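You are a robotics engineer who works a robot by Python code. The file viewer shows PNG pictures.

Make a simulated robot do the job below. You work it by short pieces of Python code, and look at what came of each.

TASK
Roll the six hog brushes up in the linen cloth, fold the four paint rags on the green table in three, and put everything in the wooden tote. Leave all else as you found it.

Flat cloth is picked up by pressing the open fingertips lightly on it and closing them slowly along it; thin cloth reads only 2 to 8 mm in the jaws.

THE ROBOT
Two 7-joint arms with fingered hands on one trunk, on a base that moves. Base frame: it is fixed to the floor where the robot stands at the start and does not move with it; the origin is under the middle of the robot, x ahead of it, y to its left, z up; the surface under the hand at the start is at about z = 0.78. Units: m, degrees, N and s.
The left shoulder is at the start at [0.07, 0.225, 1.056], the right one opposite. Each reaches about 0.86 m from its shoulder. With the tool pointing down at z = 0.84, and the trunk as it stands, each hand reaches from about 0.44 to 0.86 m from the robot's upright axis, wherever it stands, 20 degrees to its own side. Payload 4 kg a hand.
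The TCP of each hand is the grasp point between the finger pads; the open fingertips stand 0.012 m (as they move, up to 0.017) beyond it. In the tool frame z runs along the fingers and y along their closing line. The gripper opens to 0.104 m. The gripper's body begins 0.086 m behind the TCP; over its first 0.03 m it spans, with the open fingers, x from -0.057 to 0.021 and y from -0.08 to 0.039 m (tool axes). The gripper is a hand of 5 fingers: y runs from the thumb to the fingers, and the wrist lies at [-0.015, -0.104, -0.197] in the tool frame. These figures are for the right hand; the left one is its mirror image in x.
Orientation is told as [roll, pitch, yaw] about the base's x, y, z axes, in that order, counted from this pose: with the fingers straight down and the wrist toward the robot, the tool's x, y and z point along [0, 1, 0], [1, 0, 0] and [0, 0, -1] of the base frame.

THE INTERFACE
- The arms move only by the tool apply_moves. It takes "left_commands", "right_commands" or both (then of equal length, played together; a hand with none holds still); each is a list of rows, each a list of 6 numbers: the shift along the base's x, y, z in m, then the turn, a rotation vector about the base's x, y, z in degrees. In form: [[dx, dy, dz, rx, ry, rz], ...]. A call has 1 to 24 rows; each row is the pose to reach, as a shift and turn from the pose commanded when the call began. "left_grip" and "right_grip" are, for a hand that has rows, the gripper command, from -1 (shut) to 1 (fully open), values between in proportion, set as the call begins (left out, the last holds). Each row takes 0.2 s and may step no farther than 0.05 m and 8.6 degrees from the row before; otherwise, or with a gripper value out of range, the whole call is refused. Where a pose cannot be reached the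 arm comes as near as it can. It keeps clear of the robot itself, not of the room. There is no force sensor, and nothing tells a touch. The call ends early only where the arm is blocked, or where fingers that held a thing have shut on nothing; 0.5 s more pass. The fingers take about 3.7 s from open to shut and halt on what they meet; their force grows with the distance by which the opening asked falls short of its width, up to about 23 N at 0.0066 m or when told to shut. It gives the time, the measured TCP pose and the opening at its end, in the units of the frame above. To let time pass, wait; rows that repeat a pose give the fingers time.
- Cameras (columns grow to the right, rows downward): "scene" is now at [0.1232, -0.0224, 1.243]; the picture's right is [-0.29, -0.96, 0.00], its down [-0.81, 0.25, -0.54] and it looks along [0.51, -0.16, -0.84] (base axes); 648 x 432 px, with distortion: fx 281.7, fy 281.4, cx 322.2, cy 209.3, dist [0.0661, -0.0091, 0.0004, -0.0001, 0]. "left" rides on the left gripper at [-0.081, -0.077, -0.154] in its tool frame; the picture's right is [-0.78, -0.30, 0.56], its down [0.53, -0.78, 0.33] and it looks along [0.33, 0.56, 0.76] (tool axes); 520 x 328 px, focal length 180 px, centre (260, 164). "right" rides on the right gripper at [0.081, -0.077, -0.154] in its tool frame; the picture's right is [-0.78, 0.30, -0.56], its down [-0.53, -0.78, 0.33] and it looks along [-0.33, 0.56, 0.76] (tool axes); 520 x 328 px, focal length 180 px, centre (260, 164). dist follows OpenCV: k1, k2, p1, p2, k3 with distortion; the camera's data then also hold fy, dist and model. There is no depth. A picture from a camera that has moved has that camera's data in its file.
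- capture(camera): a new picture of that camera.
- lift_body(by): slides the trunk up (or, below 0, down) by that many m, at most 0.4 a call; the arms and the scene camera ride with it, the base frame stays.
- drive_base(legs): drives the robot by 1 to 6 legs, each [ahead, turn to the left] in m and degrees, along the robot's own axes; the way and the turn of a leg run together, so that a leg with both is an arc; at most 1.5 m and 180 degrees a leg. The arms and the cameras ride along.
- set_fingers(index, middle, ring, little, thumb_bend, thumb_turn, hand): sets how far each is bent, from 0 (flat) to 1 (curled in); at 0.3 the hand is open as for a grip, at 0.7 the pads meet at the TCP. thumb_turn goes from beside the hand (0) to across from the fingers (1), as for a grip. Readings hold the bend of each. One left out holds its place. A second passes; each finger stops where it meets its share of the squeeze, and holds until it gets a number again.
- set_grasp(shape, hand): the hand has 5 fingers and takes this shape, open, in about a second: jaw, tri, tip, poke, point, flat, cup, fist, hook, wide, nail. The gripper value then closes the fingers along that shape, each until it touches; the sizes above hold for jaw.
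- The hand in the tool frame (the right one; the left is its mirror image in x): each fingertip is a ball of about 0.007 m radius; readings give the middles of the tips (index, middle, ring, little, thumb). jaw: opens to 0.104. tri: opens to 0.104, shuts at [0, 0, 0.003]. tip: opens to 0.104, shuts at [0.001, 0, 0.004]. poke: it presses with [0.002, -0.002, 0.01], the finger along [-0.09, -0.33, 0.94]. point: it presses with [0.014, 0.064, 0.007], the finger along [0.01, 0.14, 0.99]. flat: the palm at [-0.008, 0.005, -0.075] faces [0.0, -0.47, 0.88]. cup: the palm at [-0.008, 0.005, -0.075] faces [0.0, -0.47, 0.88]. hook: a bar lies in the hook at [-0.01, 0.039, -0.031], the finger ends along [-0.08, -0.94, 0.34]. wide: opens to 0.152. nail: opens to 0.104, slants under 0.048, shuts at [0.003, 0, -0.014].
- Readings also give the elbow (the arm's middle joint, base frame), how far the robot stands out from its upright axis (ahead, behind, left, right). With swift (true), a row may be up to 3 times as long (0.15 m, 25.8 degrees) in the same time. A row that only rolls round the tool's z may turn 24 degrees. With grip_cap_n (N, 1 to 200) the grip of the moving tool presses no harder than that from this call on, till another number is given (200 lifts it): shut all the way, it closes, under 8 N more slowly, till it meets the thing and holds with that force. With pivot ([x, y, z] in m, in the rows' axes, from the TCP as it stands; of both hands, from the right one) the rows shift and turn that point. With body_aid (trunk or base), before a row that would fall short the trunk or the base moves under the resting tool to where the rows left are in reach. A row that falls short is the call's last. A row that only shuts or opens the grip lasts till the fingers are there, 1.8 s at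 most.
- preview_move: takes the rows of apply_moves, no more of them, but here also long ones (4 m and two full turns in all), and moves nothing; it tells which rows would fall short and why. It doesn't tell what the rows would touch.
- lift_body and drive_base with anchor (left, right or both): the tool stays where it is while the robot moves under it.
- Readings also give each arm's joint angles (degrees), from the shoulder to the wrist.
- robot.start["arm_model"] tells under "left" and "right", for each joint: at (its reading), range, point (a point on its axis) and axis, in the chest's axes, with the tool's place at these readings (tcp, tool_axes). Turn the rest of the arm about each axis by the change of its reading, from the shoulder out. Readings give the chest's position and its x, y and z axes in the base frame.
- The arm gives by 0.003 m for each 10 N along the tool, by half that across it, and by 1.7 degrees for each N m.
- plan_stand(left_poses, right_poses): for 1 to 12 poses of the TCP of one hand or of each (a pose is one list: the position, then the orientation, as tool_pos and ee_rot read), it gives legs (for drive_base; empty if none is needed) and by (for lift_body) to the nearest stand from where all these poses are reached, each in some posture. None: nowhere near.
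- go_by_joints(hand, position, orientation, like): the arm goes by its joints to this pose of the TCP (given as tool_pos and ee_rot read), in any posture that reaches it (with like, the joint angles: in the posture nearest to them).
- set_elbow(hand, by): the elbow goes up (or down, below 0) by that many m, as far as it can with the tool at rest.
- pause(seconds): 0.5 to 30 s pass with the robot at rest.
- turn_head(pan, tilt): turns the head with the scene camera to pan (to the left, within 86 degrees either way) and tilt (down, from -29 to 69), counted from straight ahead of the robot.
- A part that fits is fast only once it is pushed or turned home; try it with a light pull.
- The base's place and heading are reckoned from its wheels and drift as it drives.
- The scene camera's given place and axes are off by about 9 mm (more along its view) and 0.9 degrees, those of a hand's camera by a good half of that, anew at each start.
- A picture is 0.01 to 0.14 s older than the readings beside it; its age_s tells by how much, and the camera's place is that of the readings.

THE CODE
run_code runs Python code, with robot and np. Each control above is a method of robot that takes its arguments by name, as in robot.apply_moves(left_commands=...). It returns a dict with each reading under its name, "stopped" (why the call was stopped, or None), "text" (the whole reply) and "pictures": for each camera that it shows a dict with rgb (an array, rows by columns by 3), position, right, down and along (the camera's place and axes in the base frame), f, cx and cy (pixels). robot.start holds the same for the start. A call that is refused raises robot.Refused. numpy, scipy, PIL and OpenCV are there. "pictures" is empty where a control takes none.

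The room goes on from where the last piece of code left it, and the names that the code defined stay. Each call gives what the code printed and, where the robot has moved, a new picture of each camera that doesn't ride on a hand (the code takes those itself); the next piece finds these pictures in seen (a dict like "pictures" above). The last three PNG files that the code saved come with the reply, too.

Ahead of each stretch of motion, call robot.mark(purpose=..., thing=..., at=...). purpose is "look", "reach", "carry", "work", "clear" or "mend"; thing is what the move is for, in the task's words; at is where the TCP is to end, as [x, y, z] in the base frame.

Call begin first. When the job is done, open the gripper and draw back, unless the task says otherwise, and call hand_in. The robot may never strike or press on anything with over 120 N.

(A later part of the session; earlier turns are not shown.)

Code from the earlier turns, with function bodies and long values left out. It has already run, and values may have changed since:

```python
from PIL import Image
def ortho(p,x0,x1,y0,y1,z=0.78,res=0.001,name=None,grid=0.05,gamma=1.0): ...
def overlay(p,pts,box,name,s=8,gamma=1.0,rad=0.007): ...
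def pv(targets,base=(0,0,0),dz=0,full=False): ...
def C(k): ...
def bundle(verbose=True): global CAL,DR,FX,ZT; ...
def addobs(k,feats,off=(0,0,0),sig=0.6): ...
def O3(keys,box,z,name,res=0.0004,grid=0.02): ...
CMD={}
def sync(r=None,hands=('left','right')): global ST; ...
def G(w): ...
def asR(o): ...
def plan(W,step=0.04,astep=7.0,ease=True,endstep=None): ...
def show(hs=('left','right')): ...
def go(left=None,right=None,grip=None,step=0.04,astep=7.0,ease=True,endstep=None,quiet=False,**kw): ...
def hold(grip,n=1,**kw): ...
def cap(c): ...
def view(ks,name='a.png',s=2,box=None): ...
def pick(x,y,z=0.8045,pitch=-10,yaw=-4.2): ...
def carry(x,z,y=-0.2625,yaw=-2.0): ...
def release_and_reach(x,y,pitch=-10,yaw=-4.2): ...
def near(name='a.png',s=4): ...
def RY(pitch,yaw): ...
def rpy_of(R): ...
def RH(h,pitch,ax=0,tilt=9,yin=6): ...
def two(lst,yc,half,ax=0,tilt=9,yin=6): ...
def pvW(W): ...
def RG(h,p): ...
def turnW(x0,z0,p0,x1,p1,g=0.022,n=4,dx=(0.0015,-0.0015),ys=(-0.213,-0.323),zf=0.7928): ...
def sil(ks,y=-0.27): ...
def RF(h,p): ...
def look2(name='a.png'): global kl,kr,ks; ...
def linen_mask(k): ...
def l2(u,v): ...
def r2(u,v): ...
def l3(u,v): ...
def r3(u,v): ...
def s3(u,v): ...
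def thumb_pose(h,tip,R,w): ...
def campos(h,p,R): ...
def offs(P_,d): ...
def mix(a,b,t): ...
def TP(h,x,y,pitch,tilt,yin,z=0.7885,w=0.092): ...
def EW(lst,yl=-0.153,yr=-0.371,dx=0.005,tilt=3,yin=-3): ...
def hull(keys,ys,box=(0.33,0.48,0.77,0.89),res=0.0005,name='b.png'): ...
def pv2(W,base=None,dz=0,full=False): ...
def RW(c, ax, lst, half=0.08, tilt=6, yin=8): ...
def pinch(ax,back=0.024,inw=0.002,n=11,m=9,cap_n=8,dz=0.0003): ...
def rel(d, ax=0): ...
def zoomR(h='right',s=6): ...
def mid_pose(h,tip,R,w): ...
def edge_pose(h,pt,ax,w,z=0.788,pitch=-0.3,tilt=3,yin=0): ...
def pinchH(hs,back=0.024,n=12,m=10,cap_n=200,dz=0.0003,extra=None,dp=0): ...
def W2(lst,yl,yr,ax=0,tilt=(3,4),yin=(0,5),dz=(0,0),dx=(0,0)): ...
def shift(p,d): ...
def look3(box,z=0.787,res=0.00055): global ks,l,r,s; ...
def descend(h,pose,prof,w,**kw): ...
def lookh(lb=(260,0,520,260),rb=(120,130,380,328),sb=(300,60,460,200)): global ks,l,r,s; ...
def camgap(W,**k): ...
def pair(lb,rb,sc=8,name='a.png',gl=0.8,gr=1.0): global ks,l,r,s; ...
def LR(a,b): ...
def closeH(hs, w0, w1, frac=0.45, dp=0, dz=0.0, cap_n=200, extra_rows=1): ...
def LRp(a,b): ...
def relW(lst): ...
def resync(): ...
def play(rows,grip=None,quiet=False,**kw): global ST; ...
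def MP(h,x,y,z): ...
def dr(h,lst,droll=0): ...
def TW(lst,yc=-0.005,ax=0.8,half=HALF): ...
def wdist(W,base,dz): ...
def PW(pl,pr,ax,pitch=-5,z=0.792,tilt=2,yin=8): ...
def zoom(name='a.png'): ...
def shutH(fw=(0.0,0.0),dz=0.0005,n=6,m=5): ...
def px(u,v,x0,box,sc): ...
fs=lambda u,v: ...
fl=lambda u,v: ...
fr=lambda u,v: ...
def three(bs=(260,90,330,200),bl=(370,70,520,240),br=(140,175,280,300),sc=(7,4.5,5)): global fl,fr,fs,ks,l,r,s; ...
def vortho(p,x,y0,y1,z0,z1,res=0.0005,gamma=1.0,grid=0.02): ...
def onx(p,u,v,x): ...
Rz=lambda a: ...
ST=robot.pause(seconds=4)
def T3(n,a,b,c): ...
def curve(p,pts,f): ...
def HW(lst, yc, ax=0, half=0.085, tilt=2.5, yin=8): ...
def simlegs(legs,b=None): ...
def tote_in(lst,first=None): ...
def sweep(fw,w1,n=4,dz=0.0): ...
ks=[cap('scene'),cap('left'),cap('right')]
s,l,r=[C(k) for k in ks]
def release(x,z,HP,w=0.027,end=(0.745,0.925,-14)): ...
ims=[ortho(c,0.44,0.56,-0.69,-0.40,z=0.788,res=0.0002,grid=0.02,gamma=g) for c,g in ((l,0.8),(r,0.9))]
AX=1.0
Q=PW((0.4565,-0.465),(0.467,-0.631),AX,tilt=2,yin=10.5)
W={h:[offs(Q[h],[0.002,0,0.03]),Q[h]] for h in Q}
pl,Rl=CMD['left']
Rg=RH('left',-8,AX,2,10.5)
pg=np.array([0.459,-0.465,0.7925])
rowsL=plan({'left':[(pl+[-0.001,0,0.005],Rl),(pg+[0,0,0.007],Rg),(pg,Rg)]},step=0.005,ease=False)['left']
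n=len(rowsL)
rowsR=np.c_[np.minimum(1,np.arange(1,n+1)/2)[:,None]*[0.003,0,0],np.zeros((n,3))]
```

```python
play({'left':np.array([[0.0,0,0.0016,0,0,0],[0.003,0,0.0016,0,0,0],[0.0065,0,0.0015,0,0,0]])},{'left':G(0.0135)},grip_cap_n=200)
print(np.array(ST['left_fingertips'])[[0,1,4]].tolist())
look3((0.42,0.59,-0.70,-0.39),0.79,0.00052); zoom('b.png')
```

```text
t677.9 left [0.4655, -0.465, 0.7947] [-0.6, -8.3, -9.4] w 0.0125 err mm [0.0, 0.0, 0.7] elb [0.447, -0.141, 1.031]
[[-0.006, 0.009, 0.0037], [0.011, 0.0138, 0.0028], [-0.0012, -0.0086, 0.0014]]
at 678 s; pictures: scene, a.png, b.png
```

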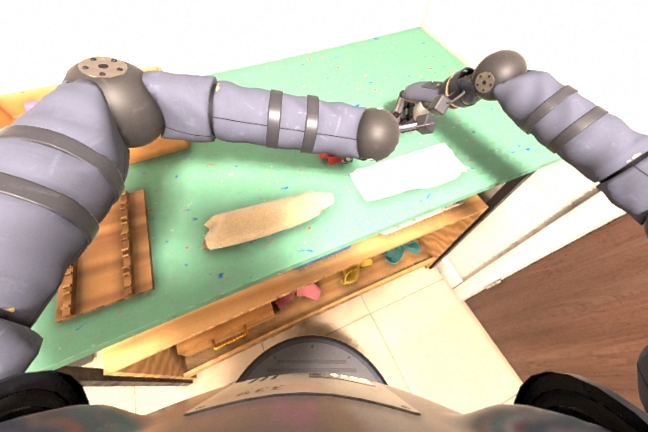

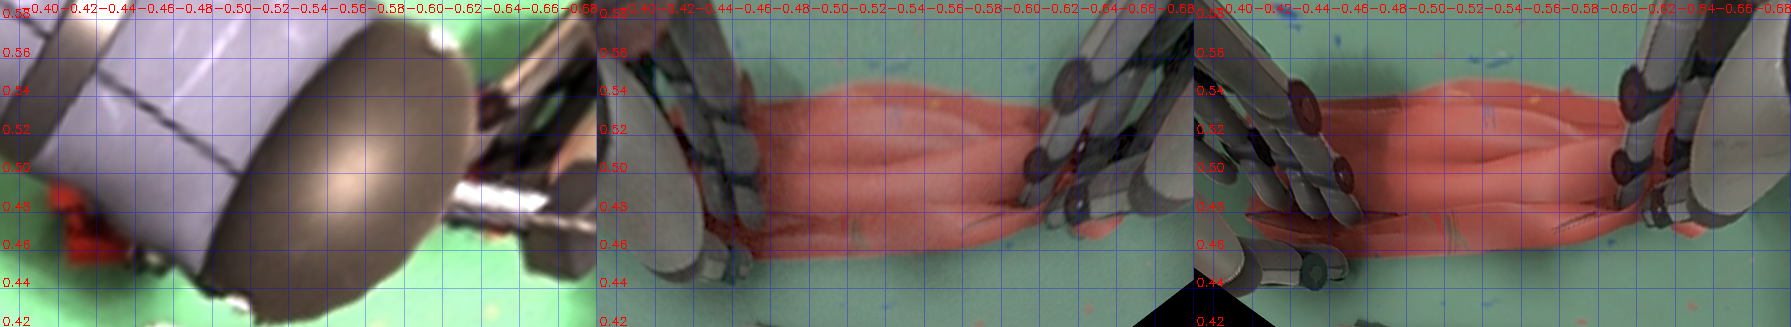

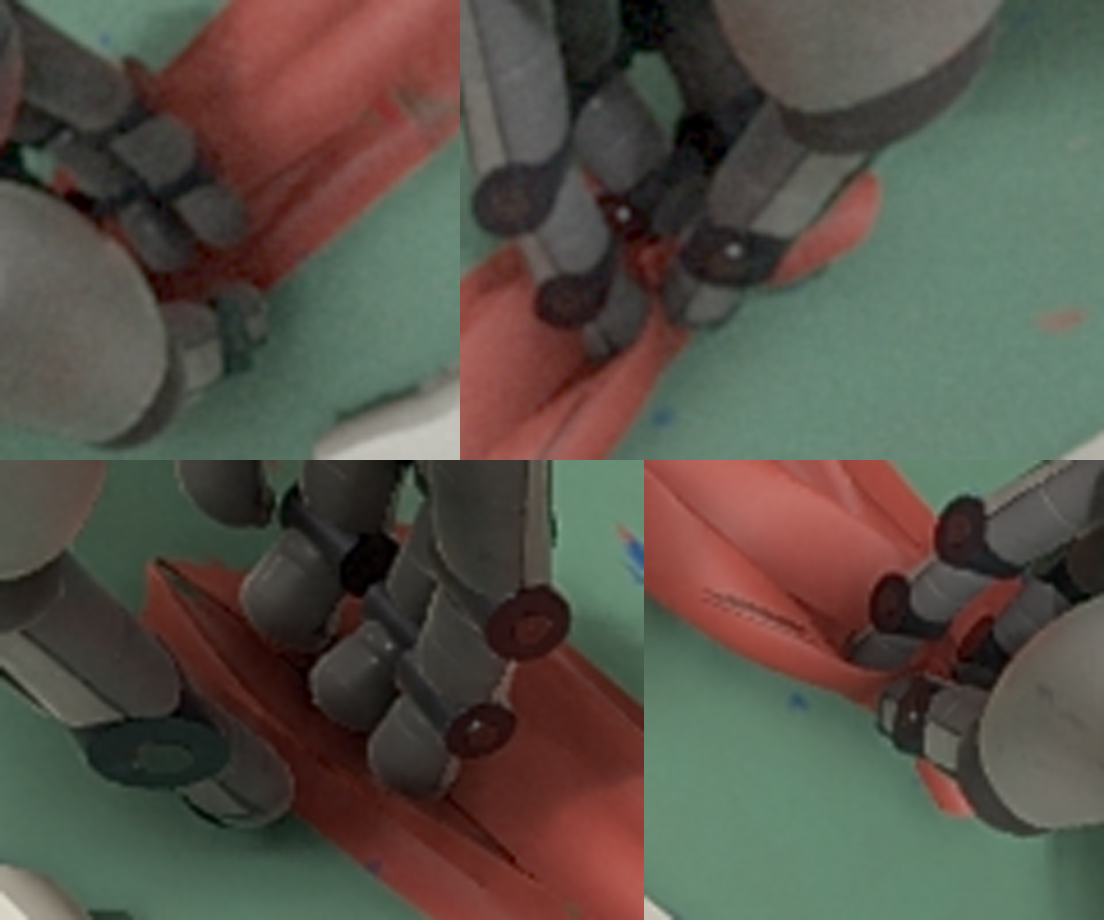

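```python
print('right',np.array(ST['right_fingertips'])[[0,1,4]].tolist())
RL=lambda p:RH('left',p,AX,2,10.5)
robot.mark(purpose='mend',thing='red paint rag',at=[0.466,-0.465,0.7915])
play(plan({'left':[([0.463,-0.465,0.799],RL(-8)),([0.4585,-0.465,0.799],RL(-9)),([0.4585,-0.465,0.7935],RL(-9))]},step=0.0045,ease=False),{'left':G(0.022)})
print(np.array(ST['left_fingertips'])[[0,1,4]].tolist())
play(plan({'left':[([0.4675,-0.465,0.7905],RL(-22))]},step=0.04,astep=4.5,ease=False),{'left':G(0.0135)})
print(np.array(ST['left_fingertips'])[[0,1,4]].tolist())
look3((0.42,0.59,-0.70,-0.39),0.79,0.00052); zoom('b.png')
```

```text
right [[0.0134, 0.0051, 0.0042], [-0.0116, 0.0038, 0.0026], [0.0004, -0.0026, 0.0009]]
t679.2 left [0.4577, -0.4649, 0.7958] [-0.3, -9.1, -9.5] w 0.0211 err mm [-0.8, 0.1, 2.3] elb [0.445, -0.145, 1.031]
[[-0.0065, 0.0179, 0.0035], [0.0115, 0.0174, 0.0037], [-0.0003, -0.0189, 0.0027]]
t680.3 left [0.4671, -0.4654, 0.7922] [2.2, -22.1, -10.3] w 0.0109 err mm [-0.4, -0.4, 1.7] elb [0.435, -0.164, 1.03]
[[-0.0061, 0.0098, 0.0022], [0.0107, 0.0102, 0.0014], [-0.0019, 0.0013, -0.0026]]
at 681 s; pictures: scene, a.png, b.png
```

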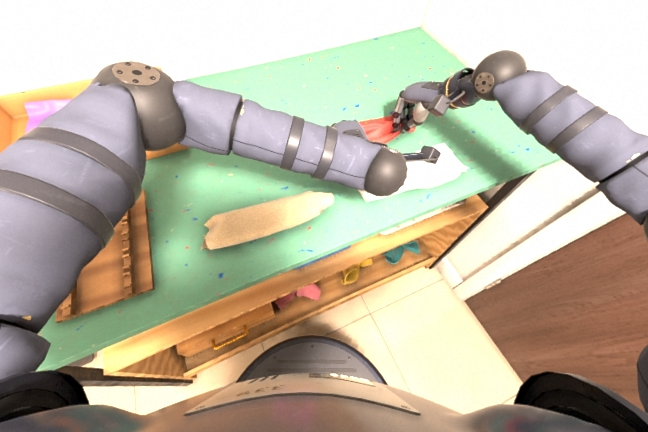

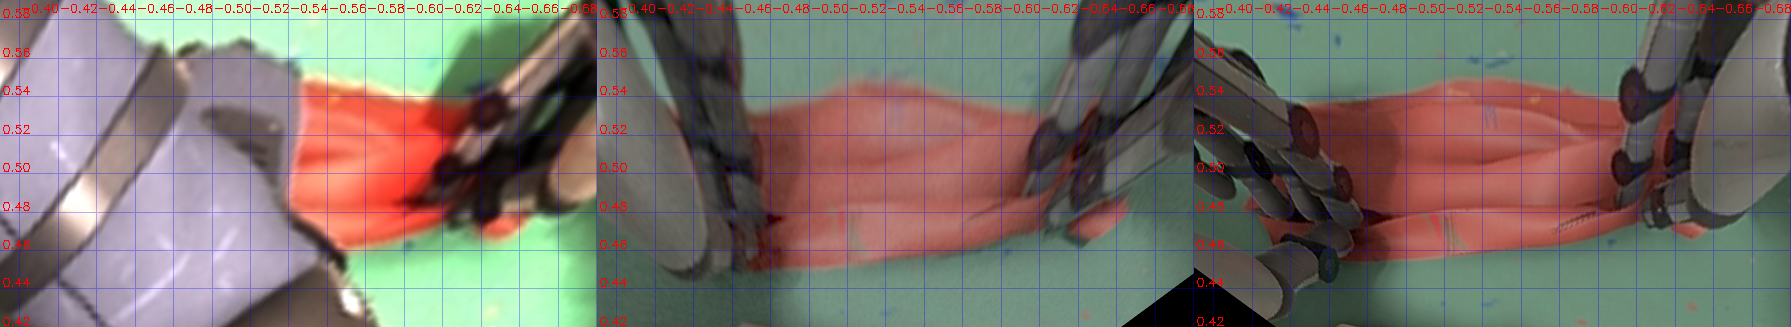

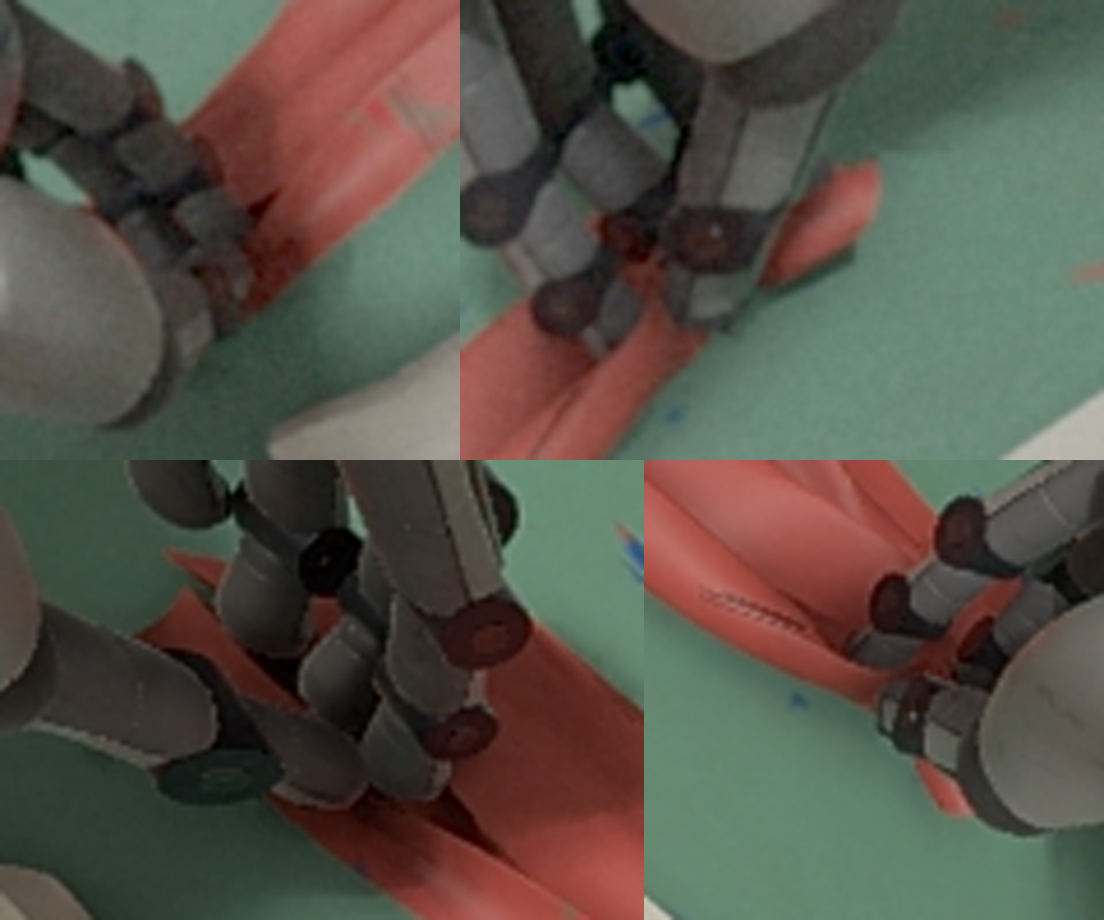

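```python
Rt=RH('left',-7,AX,2,10.5); w=0.045
def TP(tip,R,w): return (np.array(tip)-R@np.array([0,-(w/2+0.0075),0.0032]),R)
pl,Rl=CMD['left']
W={'left':[(pl+[-0.002,0,0.012],Rl),TP([0.478,-0.465,0.815],Rt,w),TP([0.486,-0.465,0.803],Rt,w),TP([0.486,-0.465,0.7918],Rt,w)]}
print(camgap({**W,'right':[CMD['right']]*4},step=0.012).min(1))
robot.mark(purpose='mend',thing='red paint rag',at=list(TP([0.519,-0.465,0.7915],Rt,w)[0]))
go(**W,grip={'left':G(w)},step=0.014,endstep=0.005)
print(np.array(ST['left_fingertips'])[[0,1,4]].tolist())
go(left=[TP([0.519,-0.465,0.7915],Rt,w)],step=0.009,ease=False)
print(np.array(ST['left_fingertips'])[[0,1,4]].tolist())
look3((0.42,0.59,-0.70,-0.39),0.79,0.00052)
```

```text
[0.045 0.164]
t682.8 left [0.5145, -0.4699, 0.799] [-0.8, -7.1, -9.4] w 0.0432 err mm [-0.5, -0.1, 0.2] elb [0.452, -0.131, 1.03]
[[-0.0064, 0.0295, 0.0036], [0.0111, 0.0285, 0.0034], [0.0006, -0.0317, 0.0026]]
t684.0 left [0.5471, -0.4696, 0.7994] [-0.8, -7.1, -9.4] w 0.0432 err mm [-0.9, 0.2, 0.9] elb [0.454, -0.126, 1.029]
[[-0.0064, 0.0295, 0.0036], [0.0111, 0.0285, 0.0034], [0.0006, -0.0317, 0.0026]]
at 684 s; pictures: scene, a.png, b.png
```

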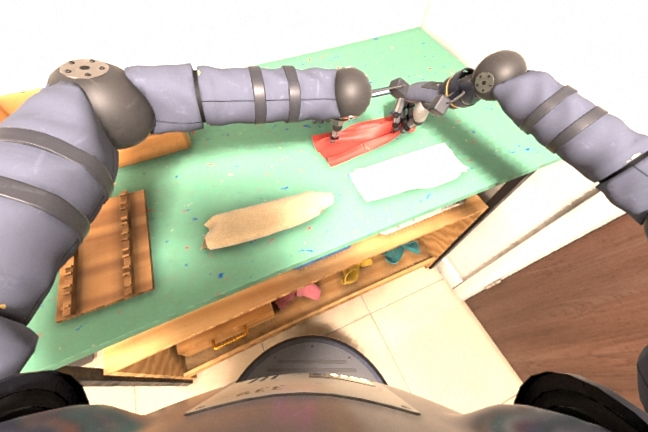

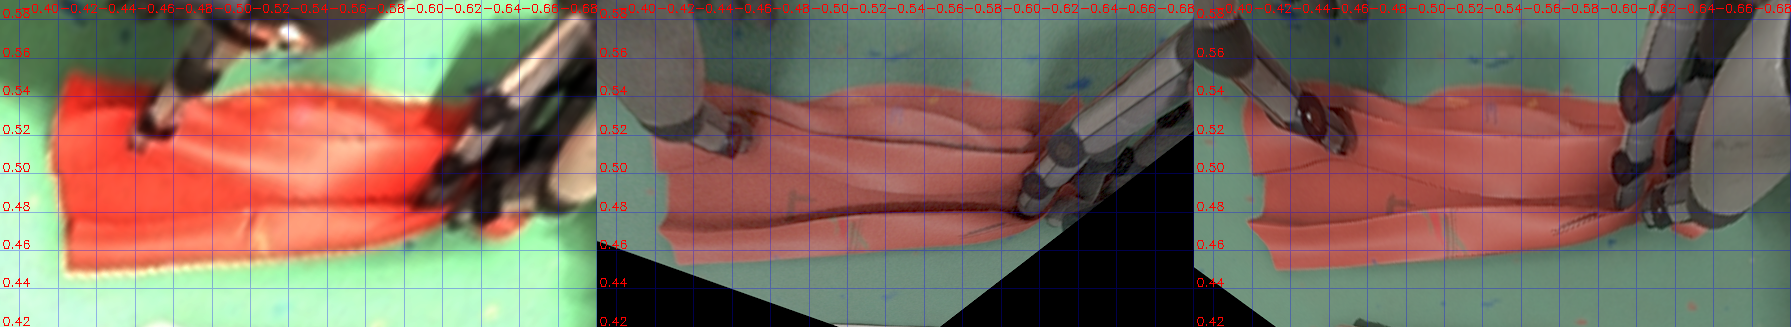

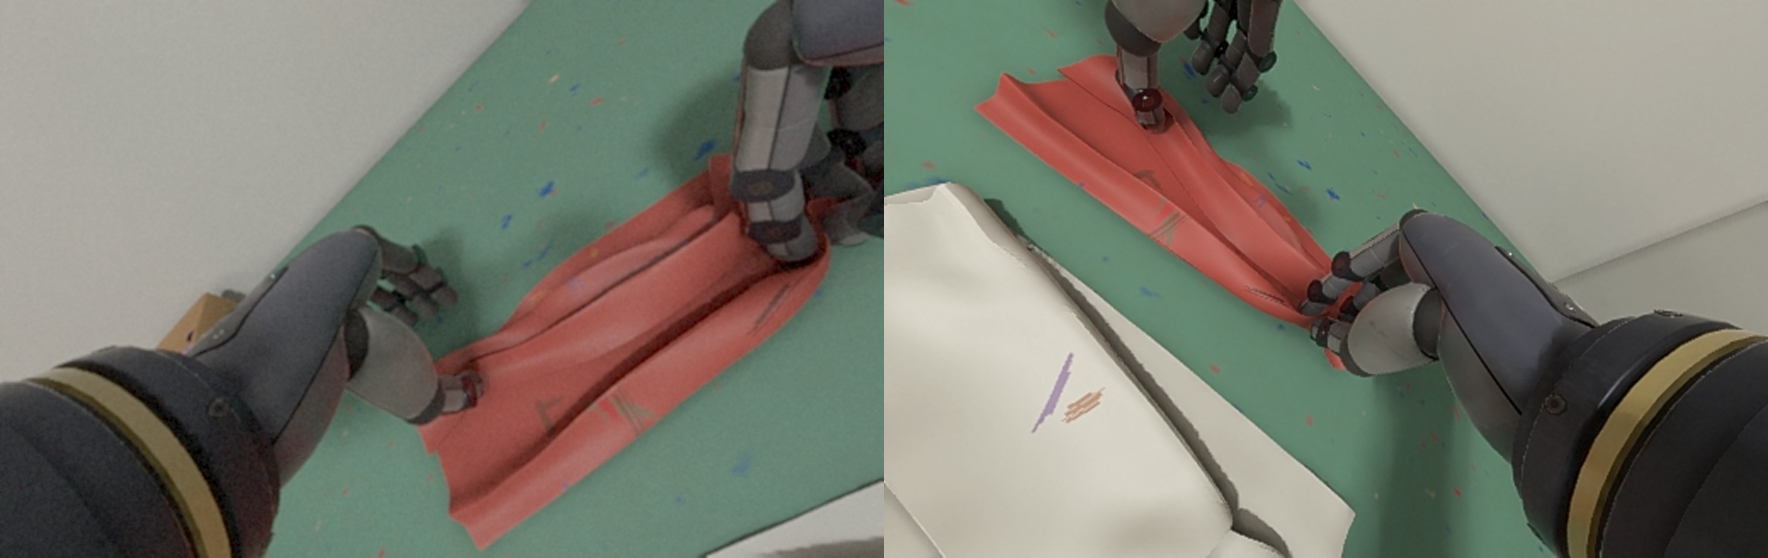

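```python
pl,Rl=CMD['left']; Rg=RL(-7); pg=np.array([0.4635,-0.466,0.7932])
W={'left':[(pl+[-0.002,0,0.018],Rl),([0.50,-0.467,0.828],Rg),(pg+[0,0,0.016],Rg),(pg,Rg)]}
robot.mark(purpose='mend',thing='red paint rag',at=list(pg+[0.024,0,0]))
go(**W,grip={'left':G(0.025)},step=0.02,endstep=0.005)
print(np.array(ST['left_fingertips'])[[0,1,4]].tolist())
go(left=[(pg+[0.024,0,0],Rg)],step=0.007,ease=False)
print(np.array(ST['left_fingertips'])[[0,1,4]].tolist())
look3((0.42,0.59,-0.70,-0.39),0.79,0.00052); zoom('b.png')
```

```text
t686.2 left [0.4624, -0.4662, 0.7952] [-0.9, -7.2, -9.4] w 0.0226 err mm [-1.1, -0.2, 2.0] elb [0.447, -0.14, 1.026]
[[-0.0059, 0.0194, 0.0045], [0.011, 0.02, 0.0037], [0.0008, -0.0193, 0.0029]]
t687.5 left [0.4861, -0.4664, 0.7946] [-0.8, -7.0, -9.5] w 0.0259 err mm [-1.4, -0.4, 1.4] elb [0.45, -0.133, 1.026]
[[-0.0059, 0.0194, 0.0045], [0.011, 0.02, 0.0037], [0.0002, -0.0186, 0.0024]]
at 688 s; pictures: scene, a.png, b.png
```

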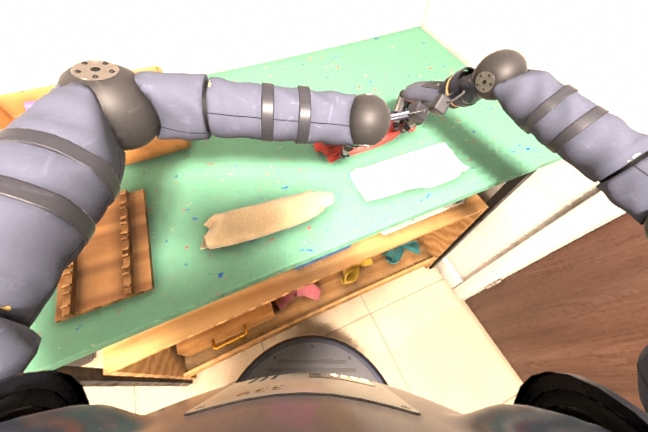

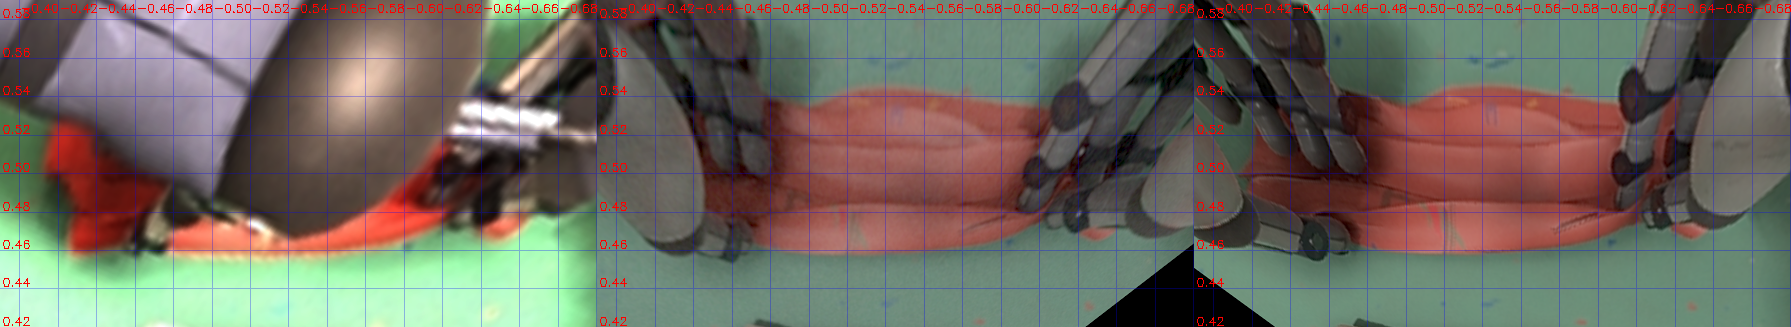

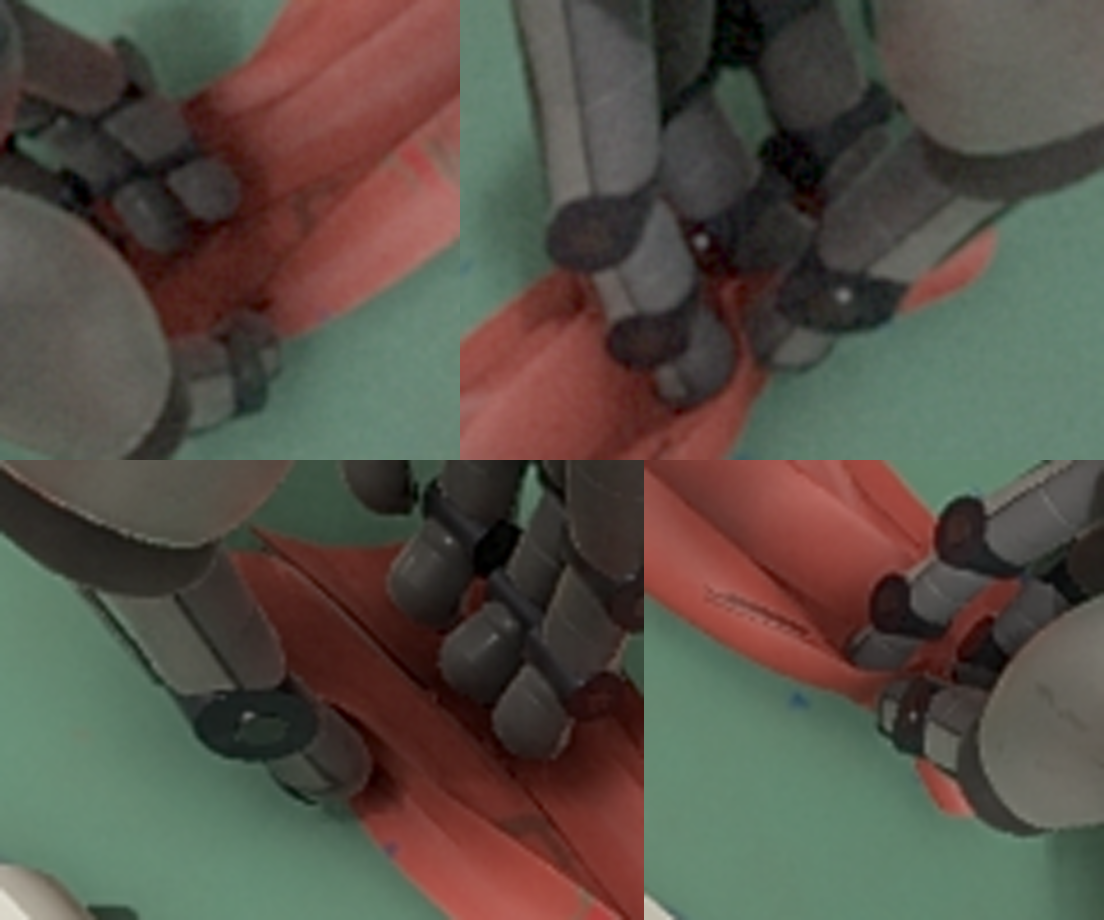

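```python
p,R=CMD['left']
play(plan({'left':[(p+[-0.0015,0,0.0003],RL(-4))]},astep=1.1,ease=False),{'left':G(0.0135)})
print(np.array(ST['left_fingertips'])[[0,1,4]].tolist())
look3((0.42,0.59,-0.70,-0.39),0.79,0.00052); zoom('b.png')
```

```text
t688.6 left [0.486, -0.4662, 0.7943] [-1.3, -4.5, -9.4] w 0.0122 err mm [-0.0, -0.2, 0.8] elb [0.452, -0.13, 1.025]
[[-0.0061, 0.0086, 0.0034], [0.0114, 0.0097, 0.0023], [-0.0024, -0.0056, 0.0003]]
at 689 s; pictures: scene, a.png, b.png
```

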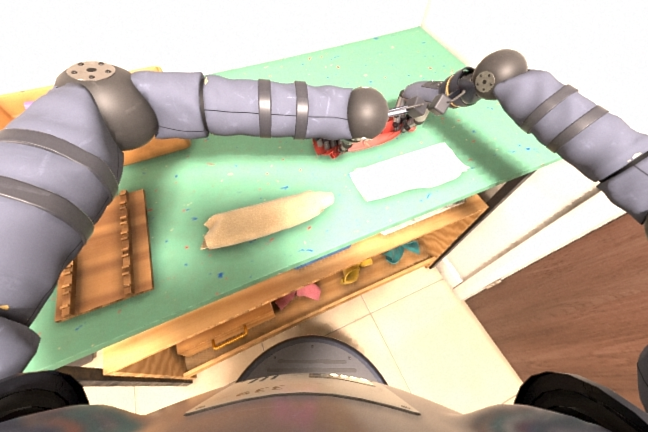

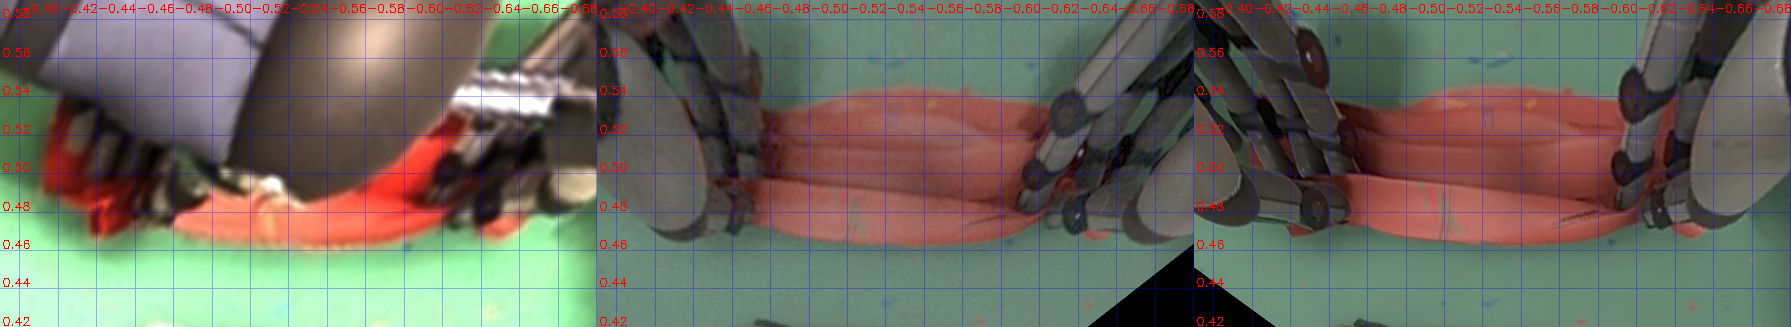

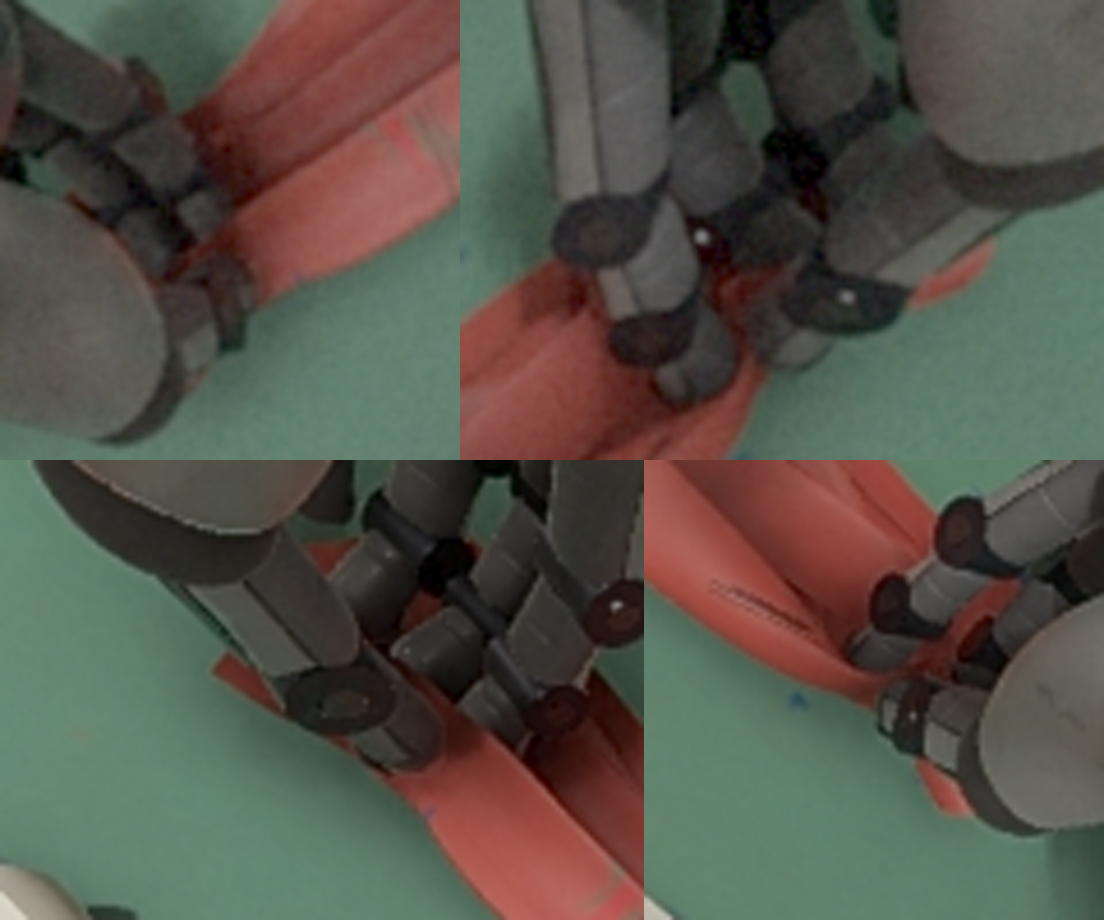

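```python
robot.mark(purpose='mend',thing='red paint rag',at=[0.523,-0.467,0.803])
play({'left':np.zeros((3,6))},{'left':-1},grip_cap_n=200,quiet=True)
RR_=lambda p:RH('right',p,AX,2,10.5)
W={'left':[([0.498,-0.4675,0.808],RL(-5)),([0.523,-0.4675,0.805],RL(-5))],'right':[([0.492,-0.629,0.808],RR_(-5)),([0.514,-0.629,0.805],RR_(-5))]}
print(camgap(W,step=0.01).min(1))
go(**W,step=0.01)
look3((0.42,0.59,-0.70,-0.39),0.788,0.00052)
```

```text
[0.042 0.162]
t691.4 left [0.5229, -0.4683, 0.8055] [-1.0, -5.3, -9.5] w 0.0 err mm [-0.1, -0.8, 0.5] elb [0.455, -0.126, 1.035]
t691.4 right [0.5144, -0.6287, 0.8053] [1.2, -5.5, 11.3] w 0.0 err mm [0.4, 0.3, 0.3] elb [0.089, -0.69, 0.966]
at 692 s; pictures: scene, a.png, b.png
```

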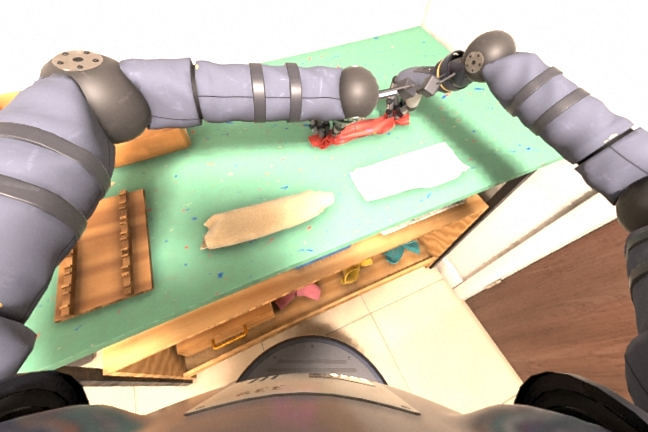

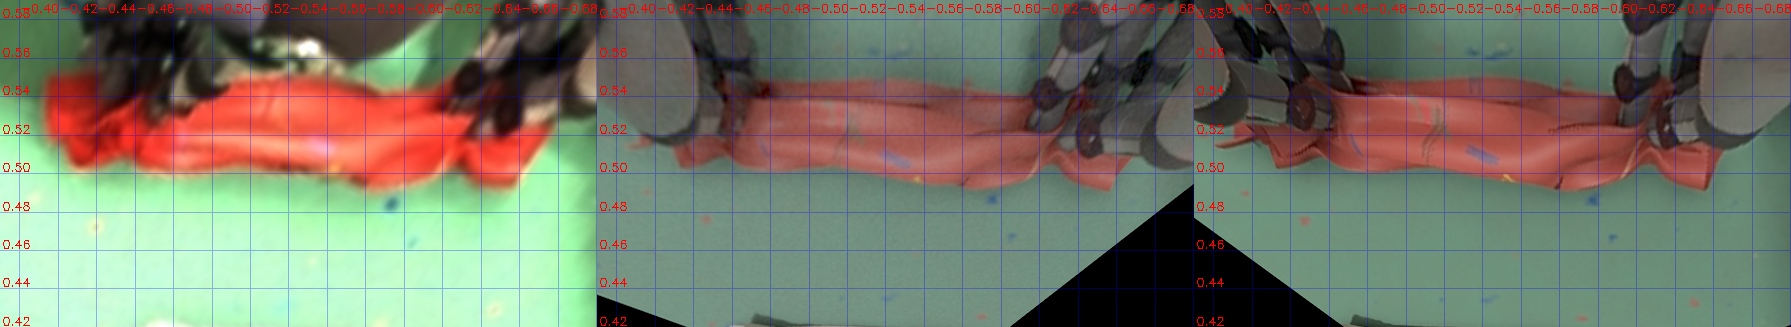

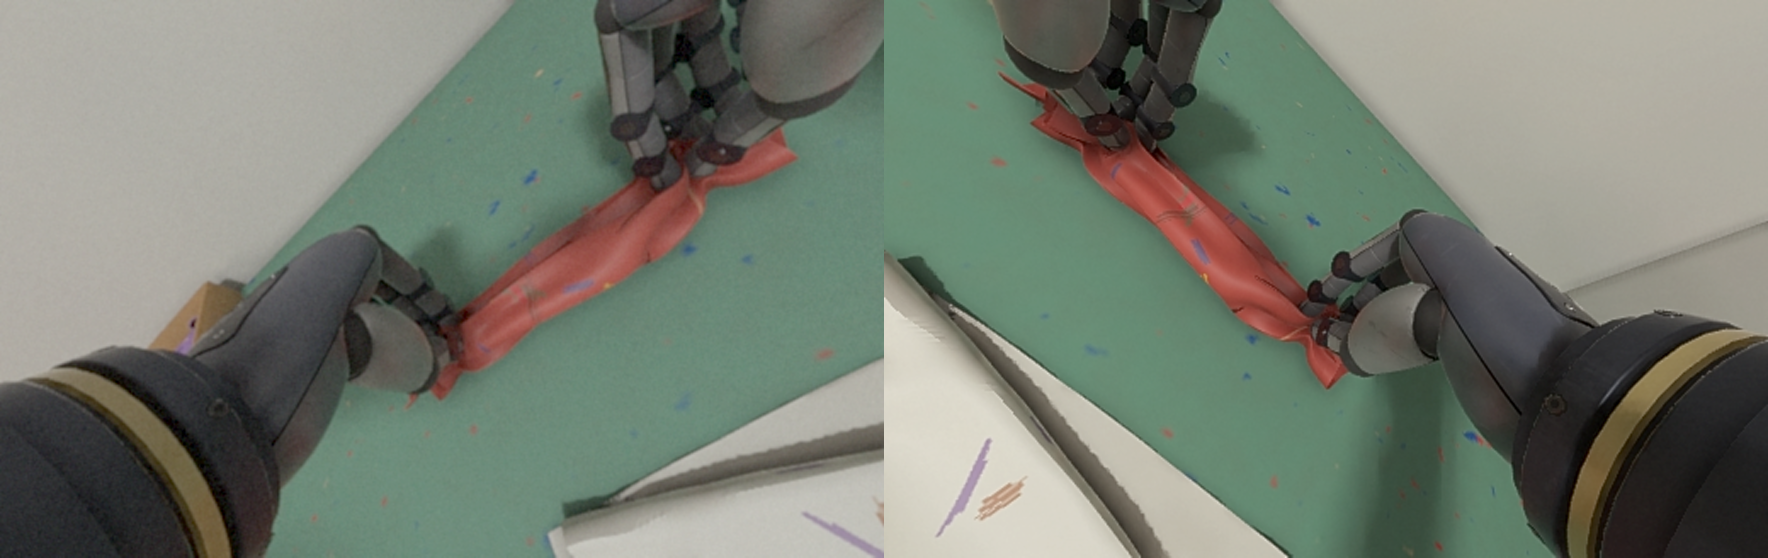

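```python
HP=dict(half=0.0795,tilt=2.8,yin=11)
W=HW([(0.522,0.84,-6),(0.53,0.92,-12),(0.545,1.02,-20)],-0.548,0,**HP)
print(pv2(W),camgap(W,step=0.02).min(1))
robot.mark(purpose='carry',thing='red paint rag',at=list(W['left'][-1][0]))
go(**W,step=0.016)
def hang(x,yc):
    global ks,s,l,r
    ks=[cap('scene'),cap('left'),cap('right')]; s,l,r=[C(k) for k in ks]; view(ks[1:],'b.png',1.7)
    Image.fromarray(np.hstack([vortho(c,x,yc-0.15,yc+0.15,0.83,1.05,0.0005,g) for c,g in ((s,2.0),(l,0.7),(r,0.9))])).save('a.png')
hang(0.545,-0.548)
```

```text
every row is in reach [0.043 0.159]
t695.6 left [0.5447, -0.4686, 1.0206] [1.3, -20.1, -11.8] w 0.0 err mm [-0.3, -0.1, 0.6] elb [0.446, -0.121, 1.147]
t695.6 right [0.545, -0.6278, 1.0206] [-1.3, -20.2, 11.8] w 0.0 err mm [0.0, -0.3, 0.6] elb [0.106, -0.697, 1.035]
at 696 s; pictures: scene, b.png, a.png
```

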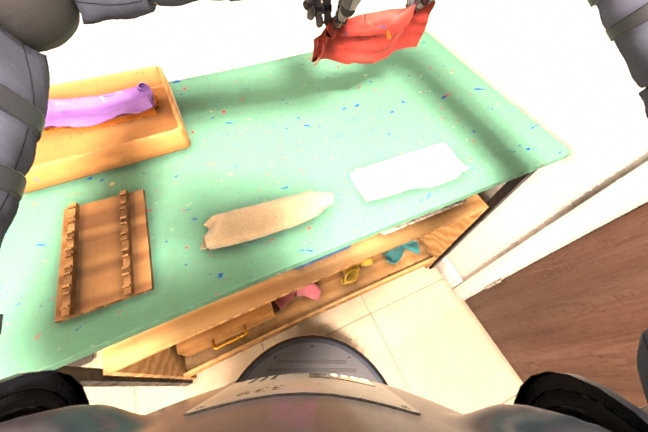

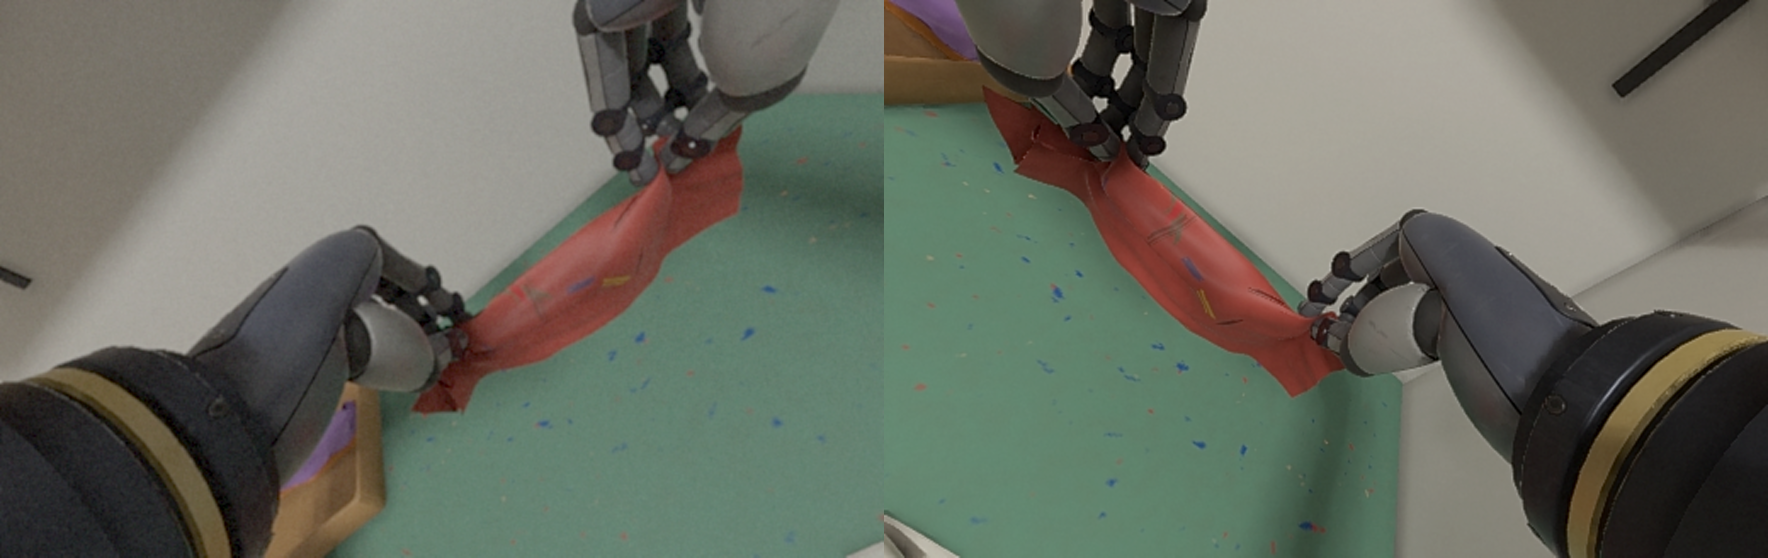

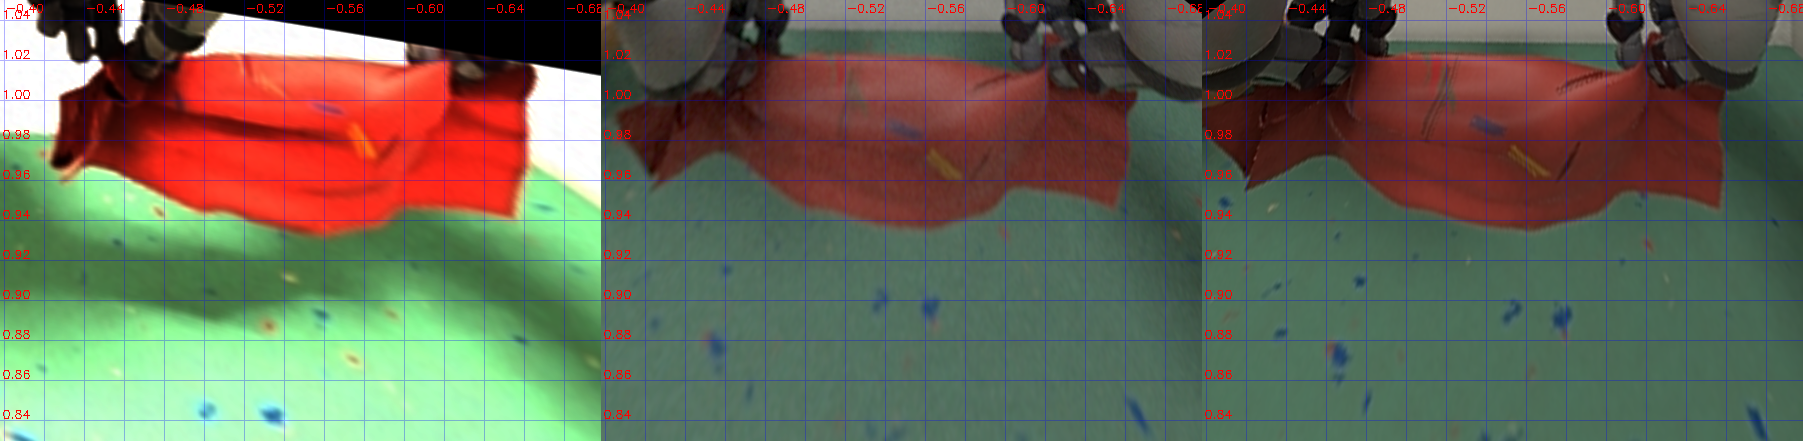

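```python
W=HW([(0.585,0.93,-16),(0.598,0.868,-12),(0.555,0.83,-8),(0.515,0.803,-3)],-0.548,0,**HP)
print(pv2(W),camgap(W,step=0.02).min(1))
robot.mark(purpose='mend',thing='red paint rag',at=list(W['left'][-1][0]))
go(**W,step=0.022,endstep=0.008)
look3((0.47,0.68,-0.70,-0.39),0.788,0.00052)
```

```text
every row is in reach [0.045 0.159]
t699.0 left [0.5144, -0.4685, 0.803] [-2.0, -3.8, -11.0] w 0.0 err mm [-0.6, 0.0, 0.0] elb [0.456, -0.121, 1.03]
t699.0 right [0.5147, -0.6275, 0.8025] [2.3, -3.7, 10.8] w 0.0 err mm [-0.3, 0.0, -0.5] elb [0.095, -0.688, 0.969]
at 699 s; pictures: scene, a.png, b.png
```

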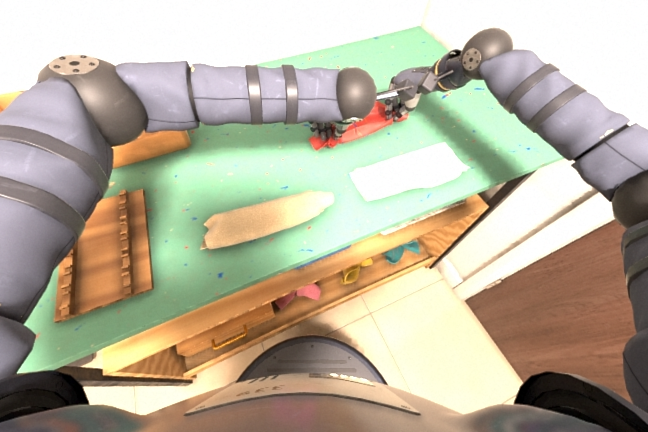

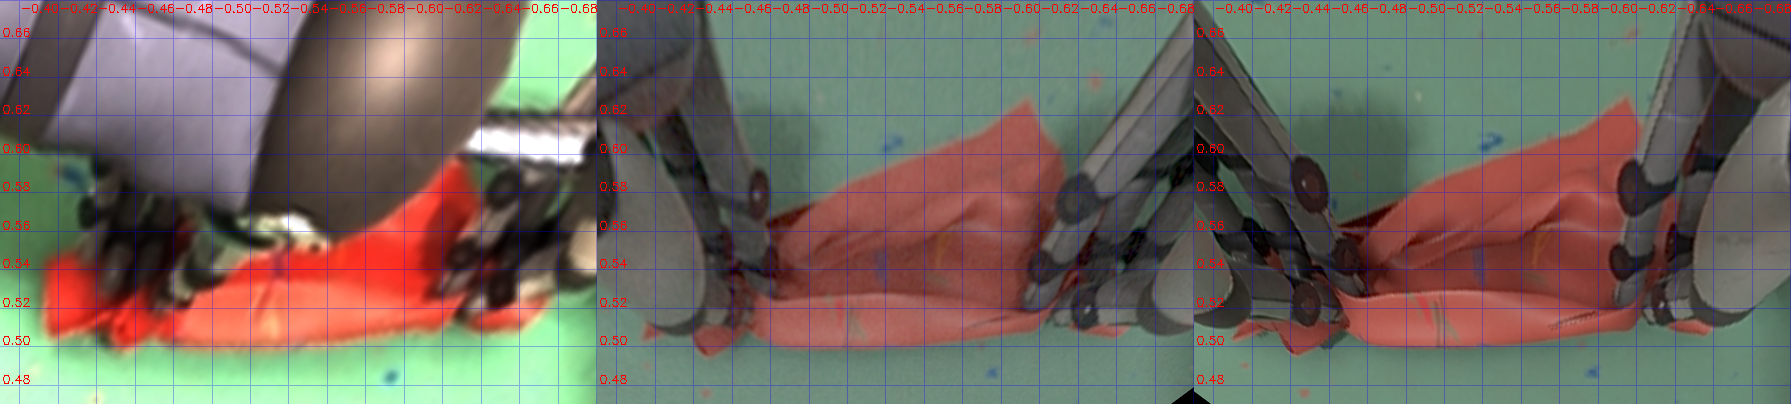

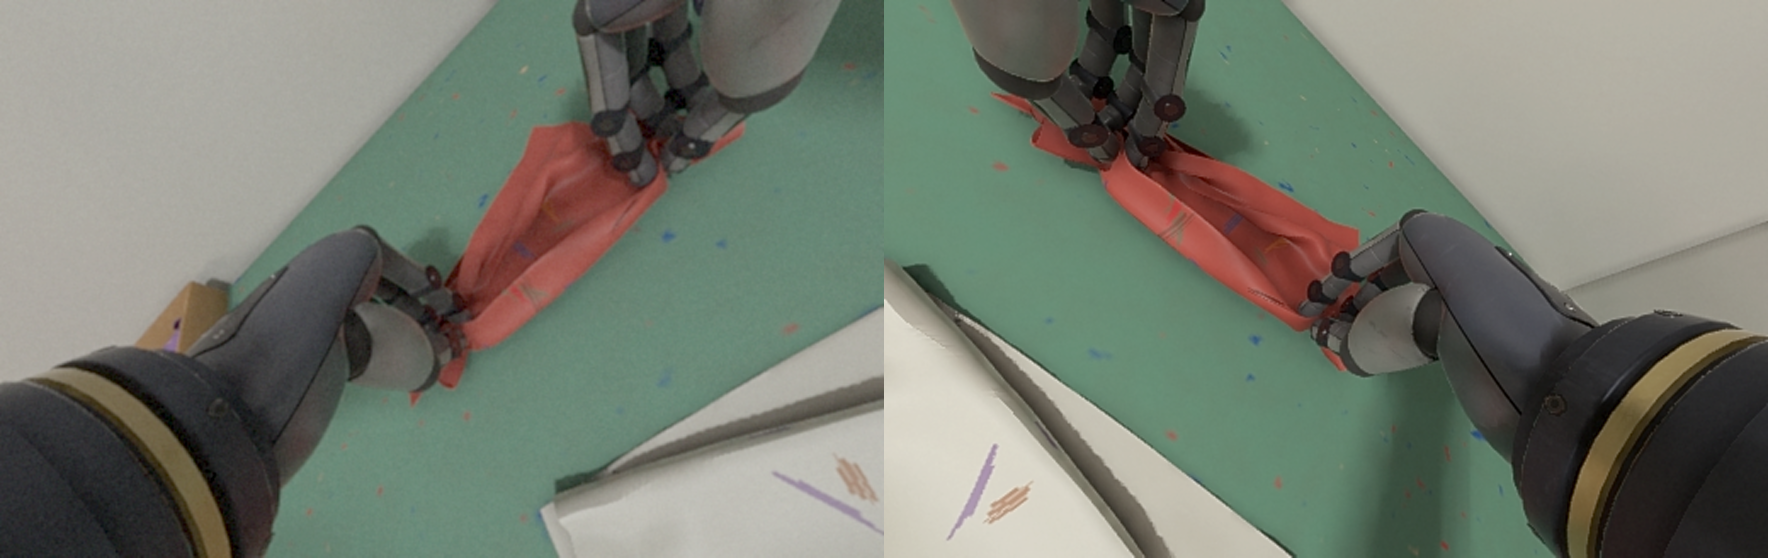

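```python
pl,Rl=CMD['left']; pr,Rr_=CMD['right']
W={'left':[(pl+[0,0,0.005],Rl),(pl+[0,0.004,0.025],Rl),([0.53,-0.44,0.87],RH('left',-8,-5,12,8)),([0.55,-0.41,0.90],RH('left',-10,-10,25,4))],
   'right':[(pr+[0,0,0.005],Rr_),(pr+[0,-0.002,0.025],Rr_),([0.55,-0.62,0.85],RH('right',-2,0,2,0)),([0.597,-0.603,0.835],RH('right',0,-15,1,0))]}
print(pv2(W),camgap(W).min(1))
robot.mark(purpose='mend',thing='red paint rag',at=[0.597,-0.603,0.835])
r1={h:np.c_[np.arange(1,5)[:,None]*[0,0,0.0015],np.zeros((4,3))] for h in W}; r2=plan(W,step=0.025); k=r2['left'][:,2]>0.008
play({h:np.vstack([r1[h],r2[h][k]]) for h in W},{'left':G(0.042),'right':G(0.032)})
look3((0.47,0.68,-0.70,-0.39),0.786,0.00052)
```

```text
every row is in reach [0.048 0.163]
t701.6 left [0.5494, -0.4097, 0.9001] [-24.4, -11.7, -13.8] w 0.0419 err mm [-0.6, 0.3, 0.1] elb [0.481, 0.023, 1.045]
t701.6 right [0.5971, -0.6027, 0.835] [0.9, 0.0, -15.2] w 0.0312 err mm [0.1, 0.3, 0.0] elb [0.185, -0.634, 0.999]
at 702 s; pictures: scene, a.png, b.png
```

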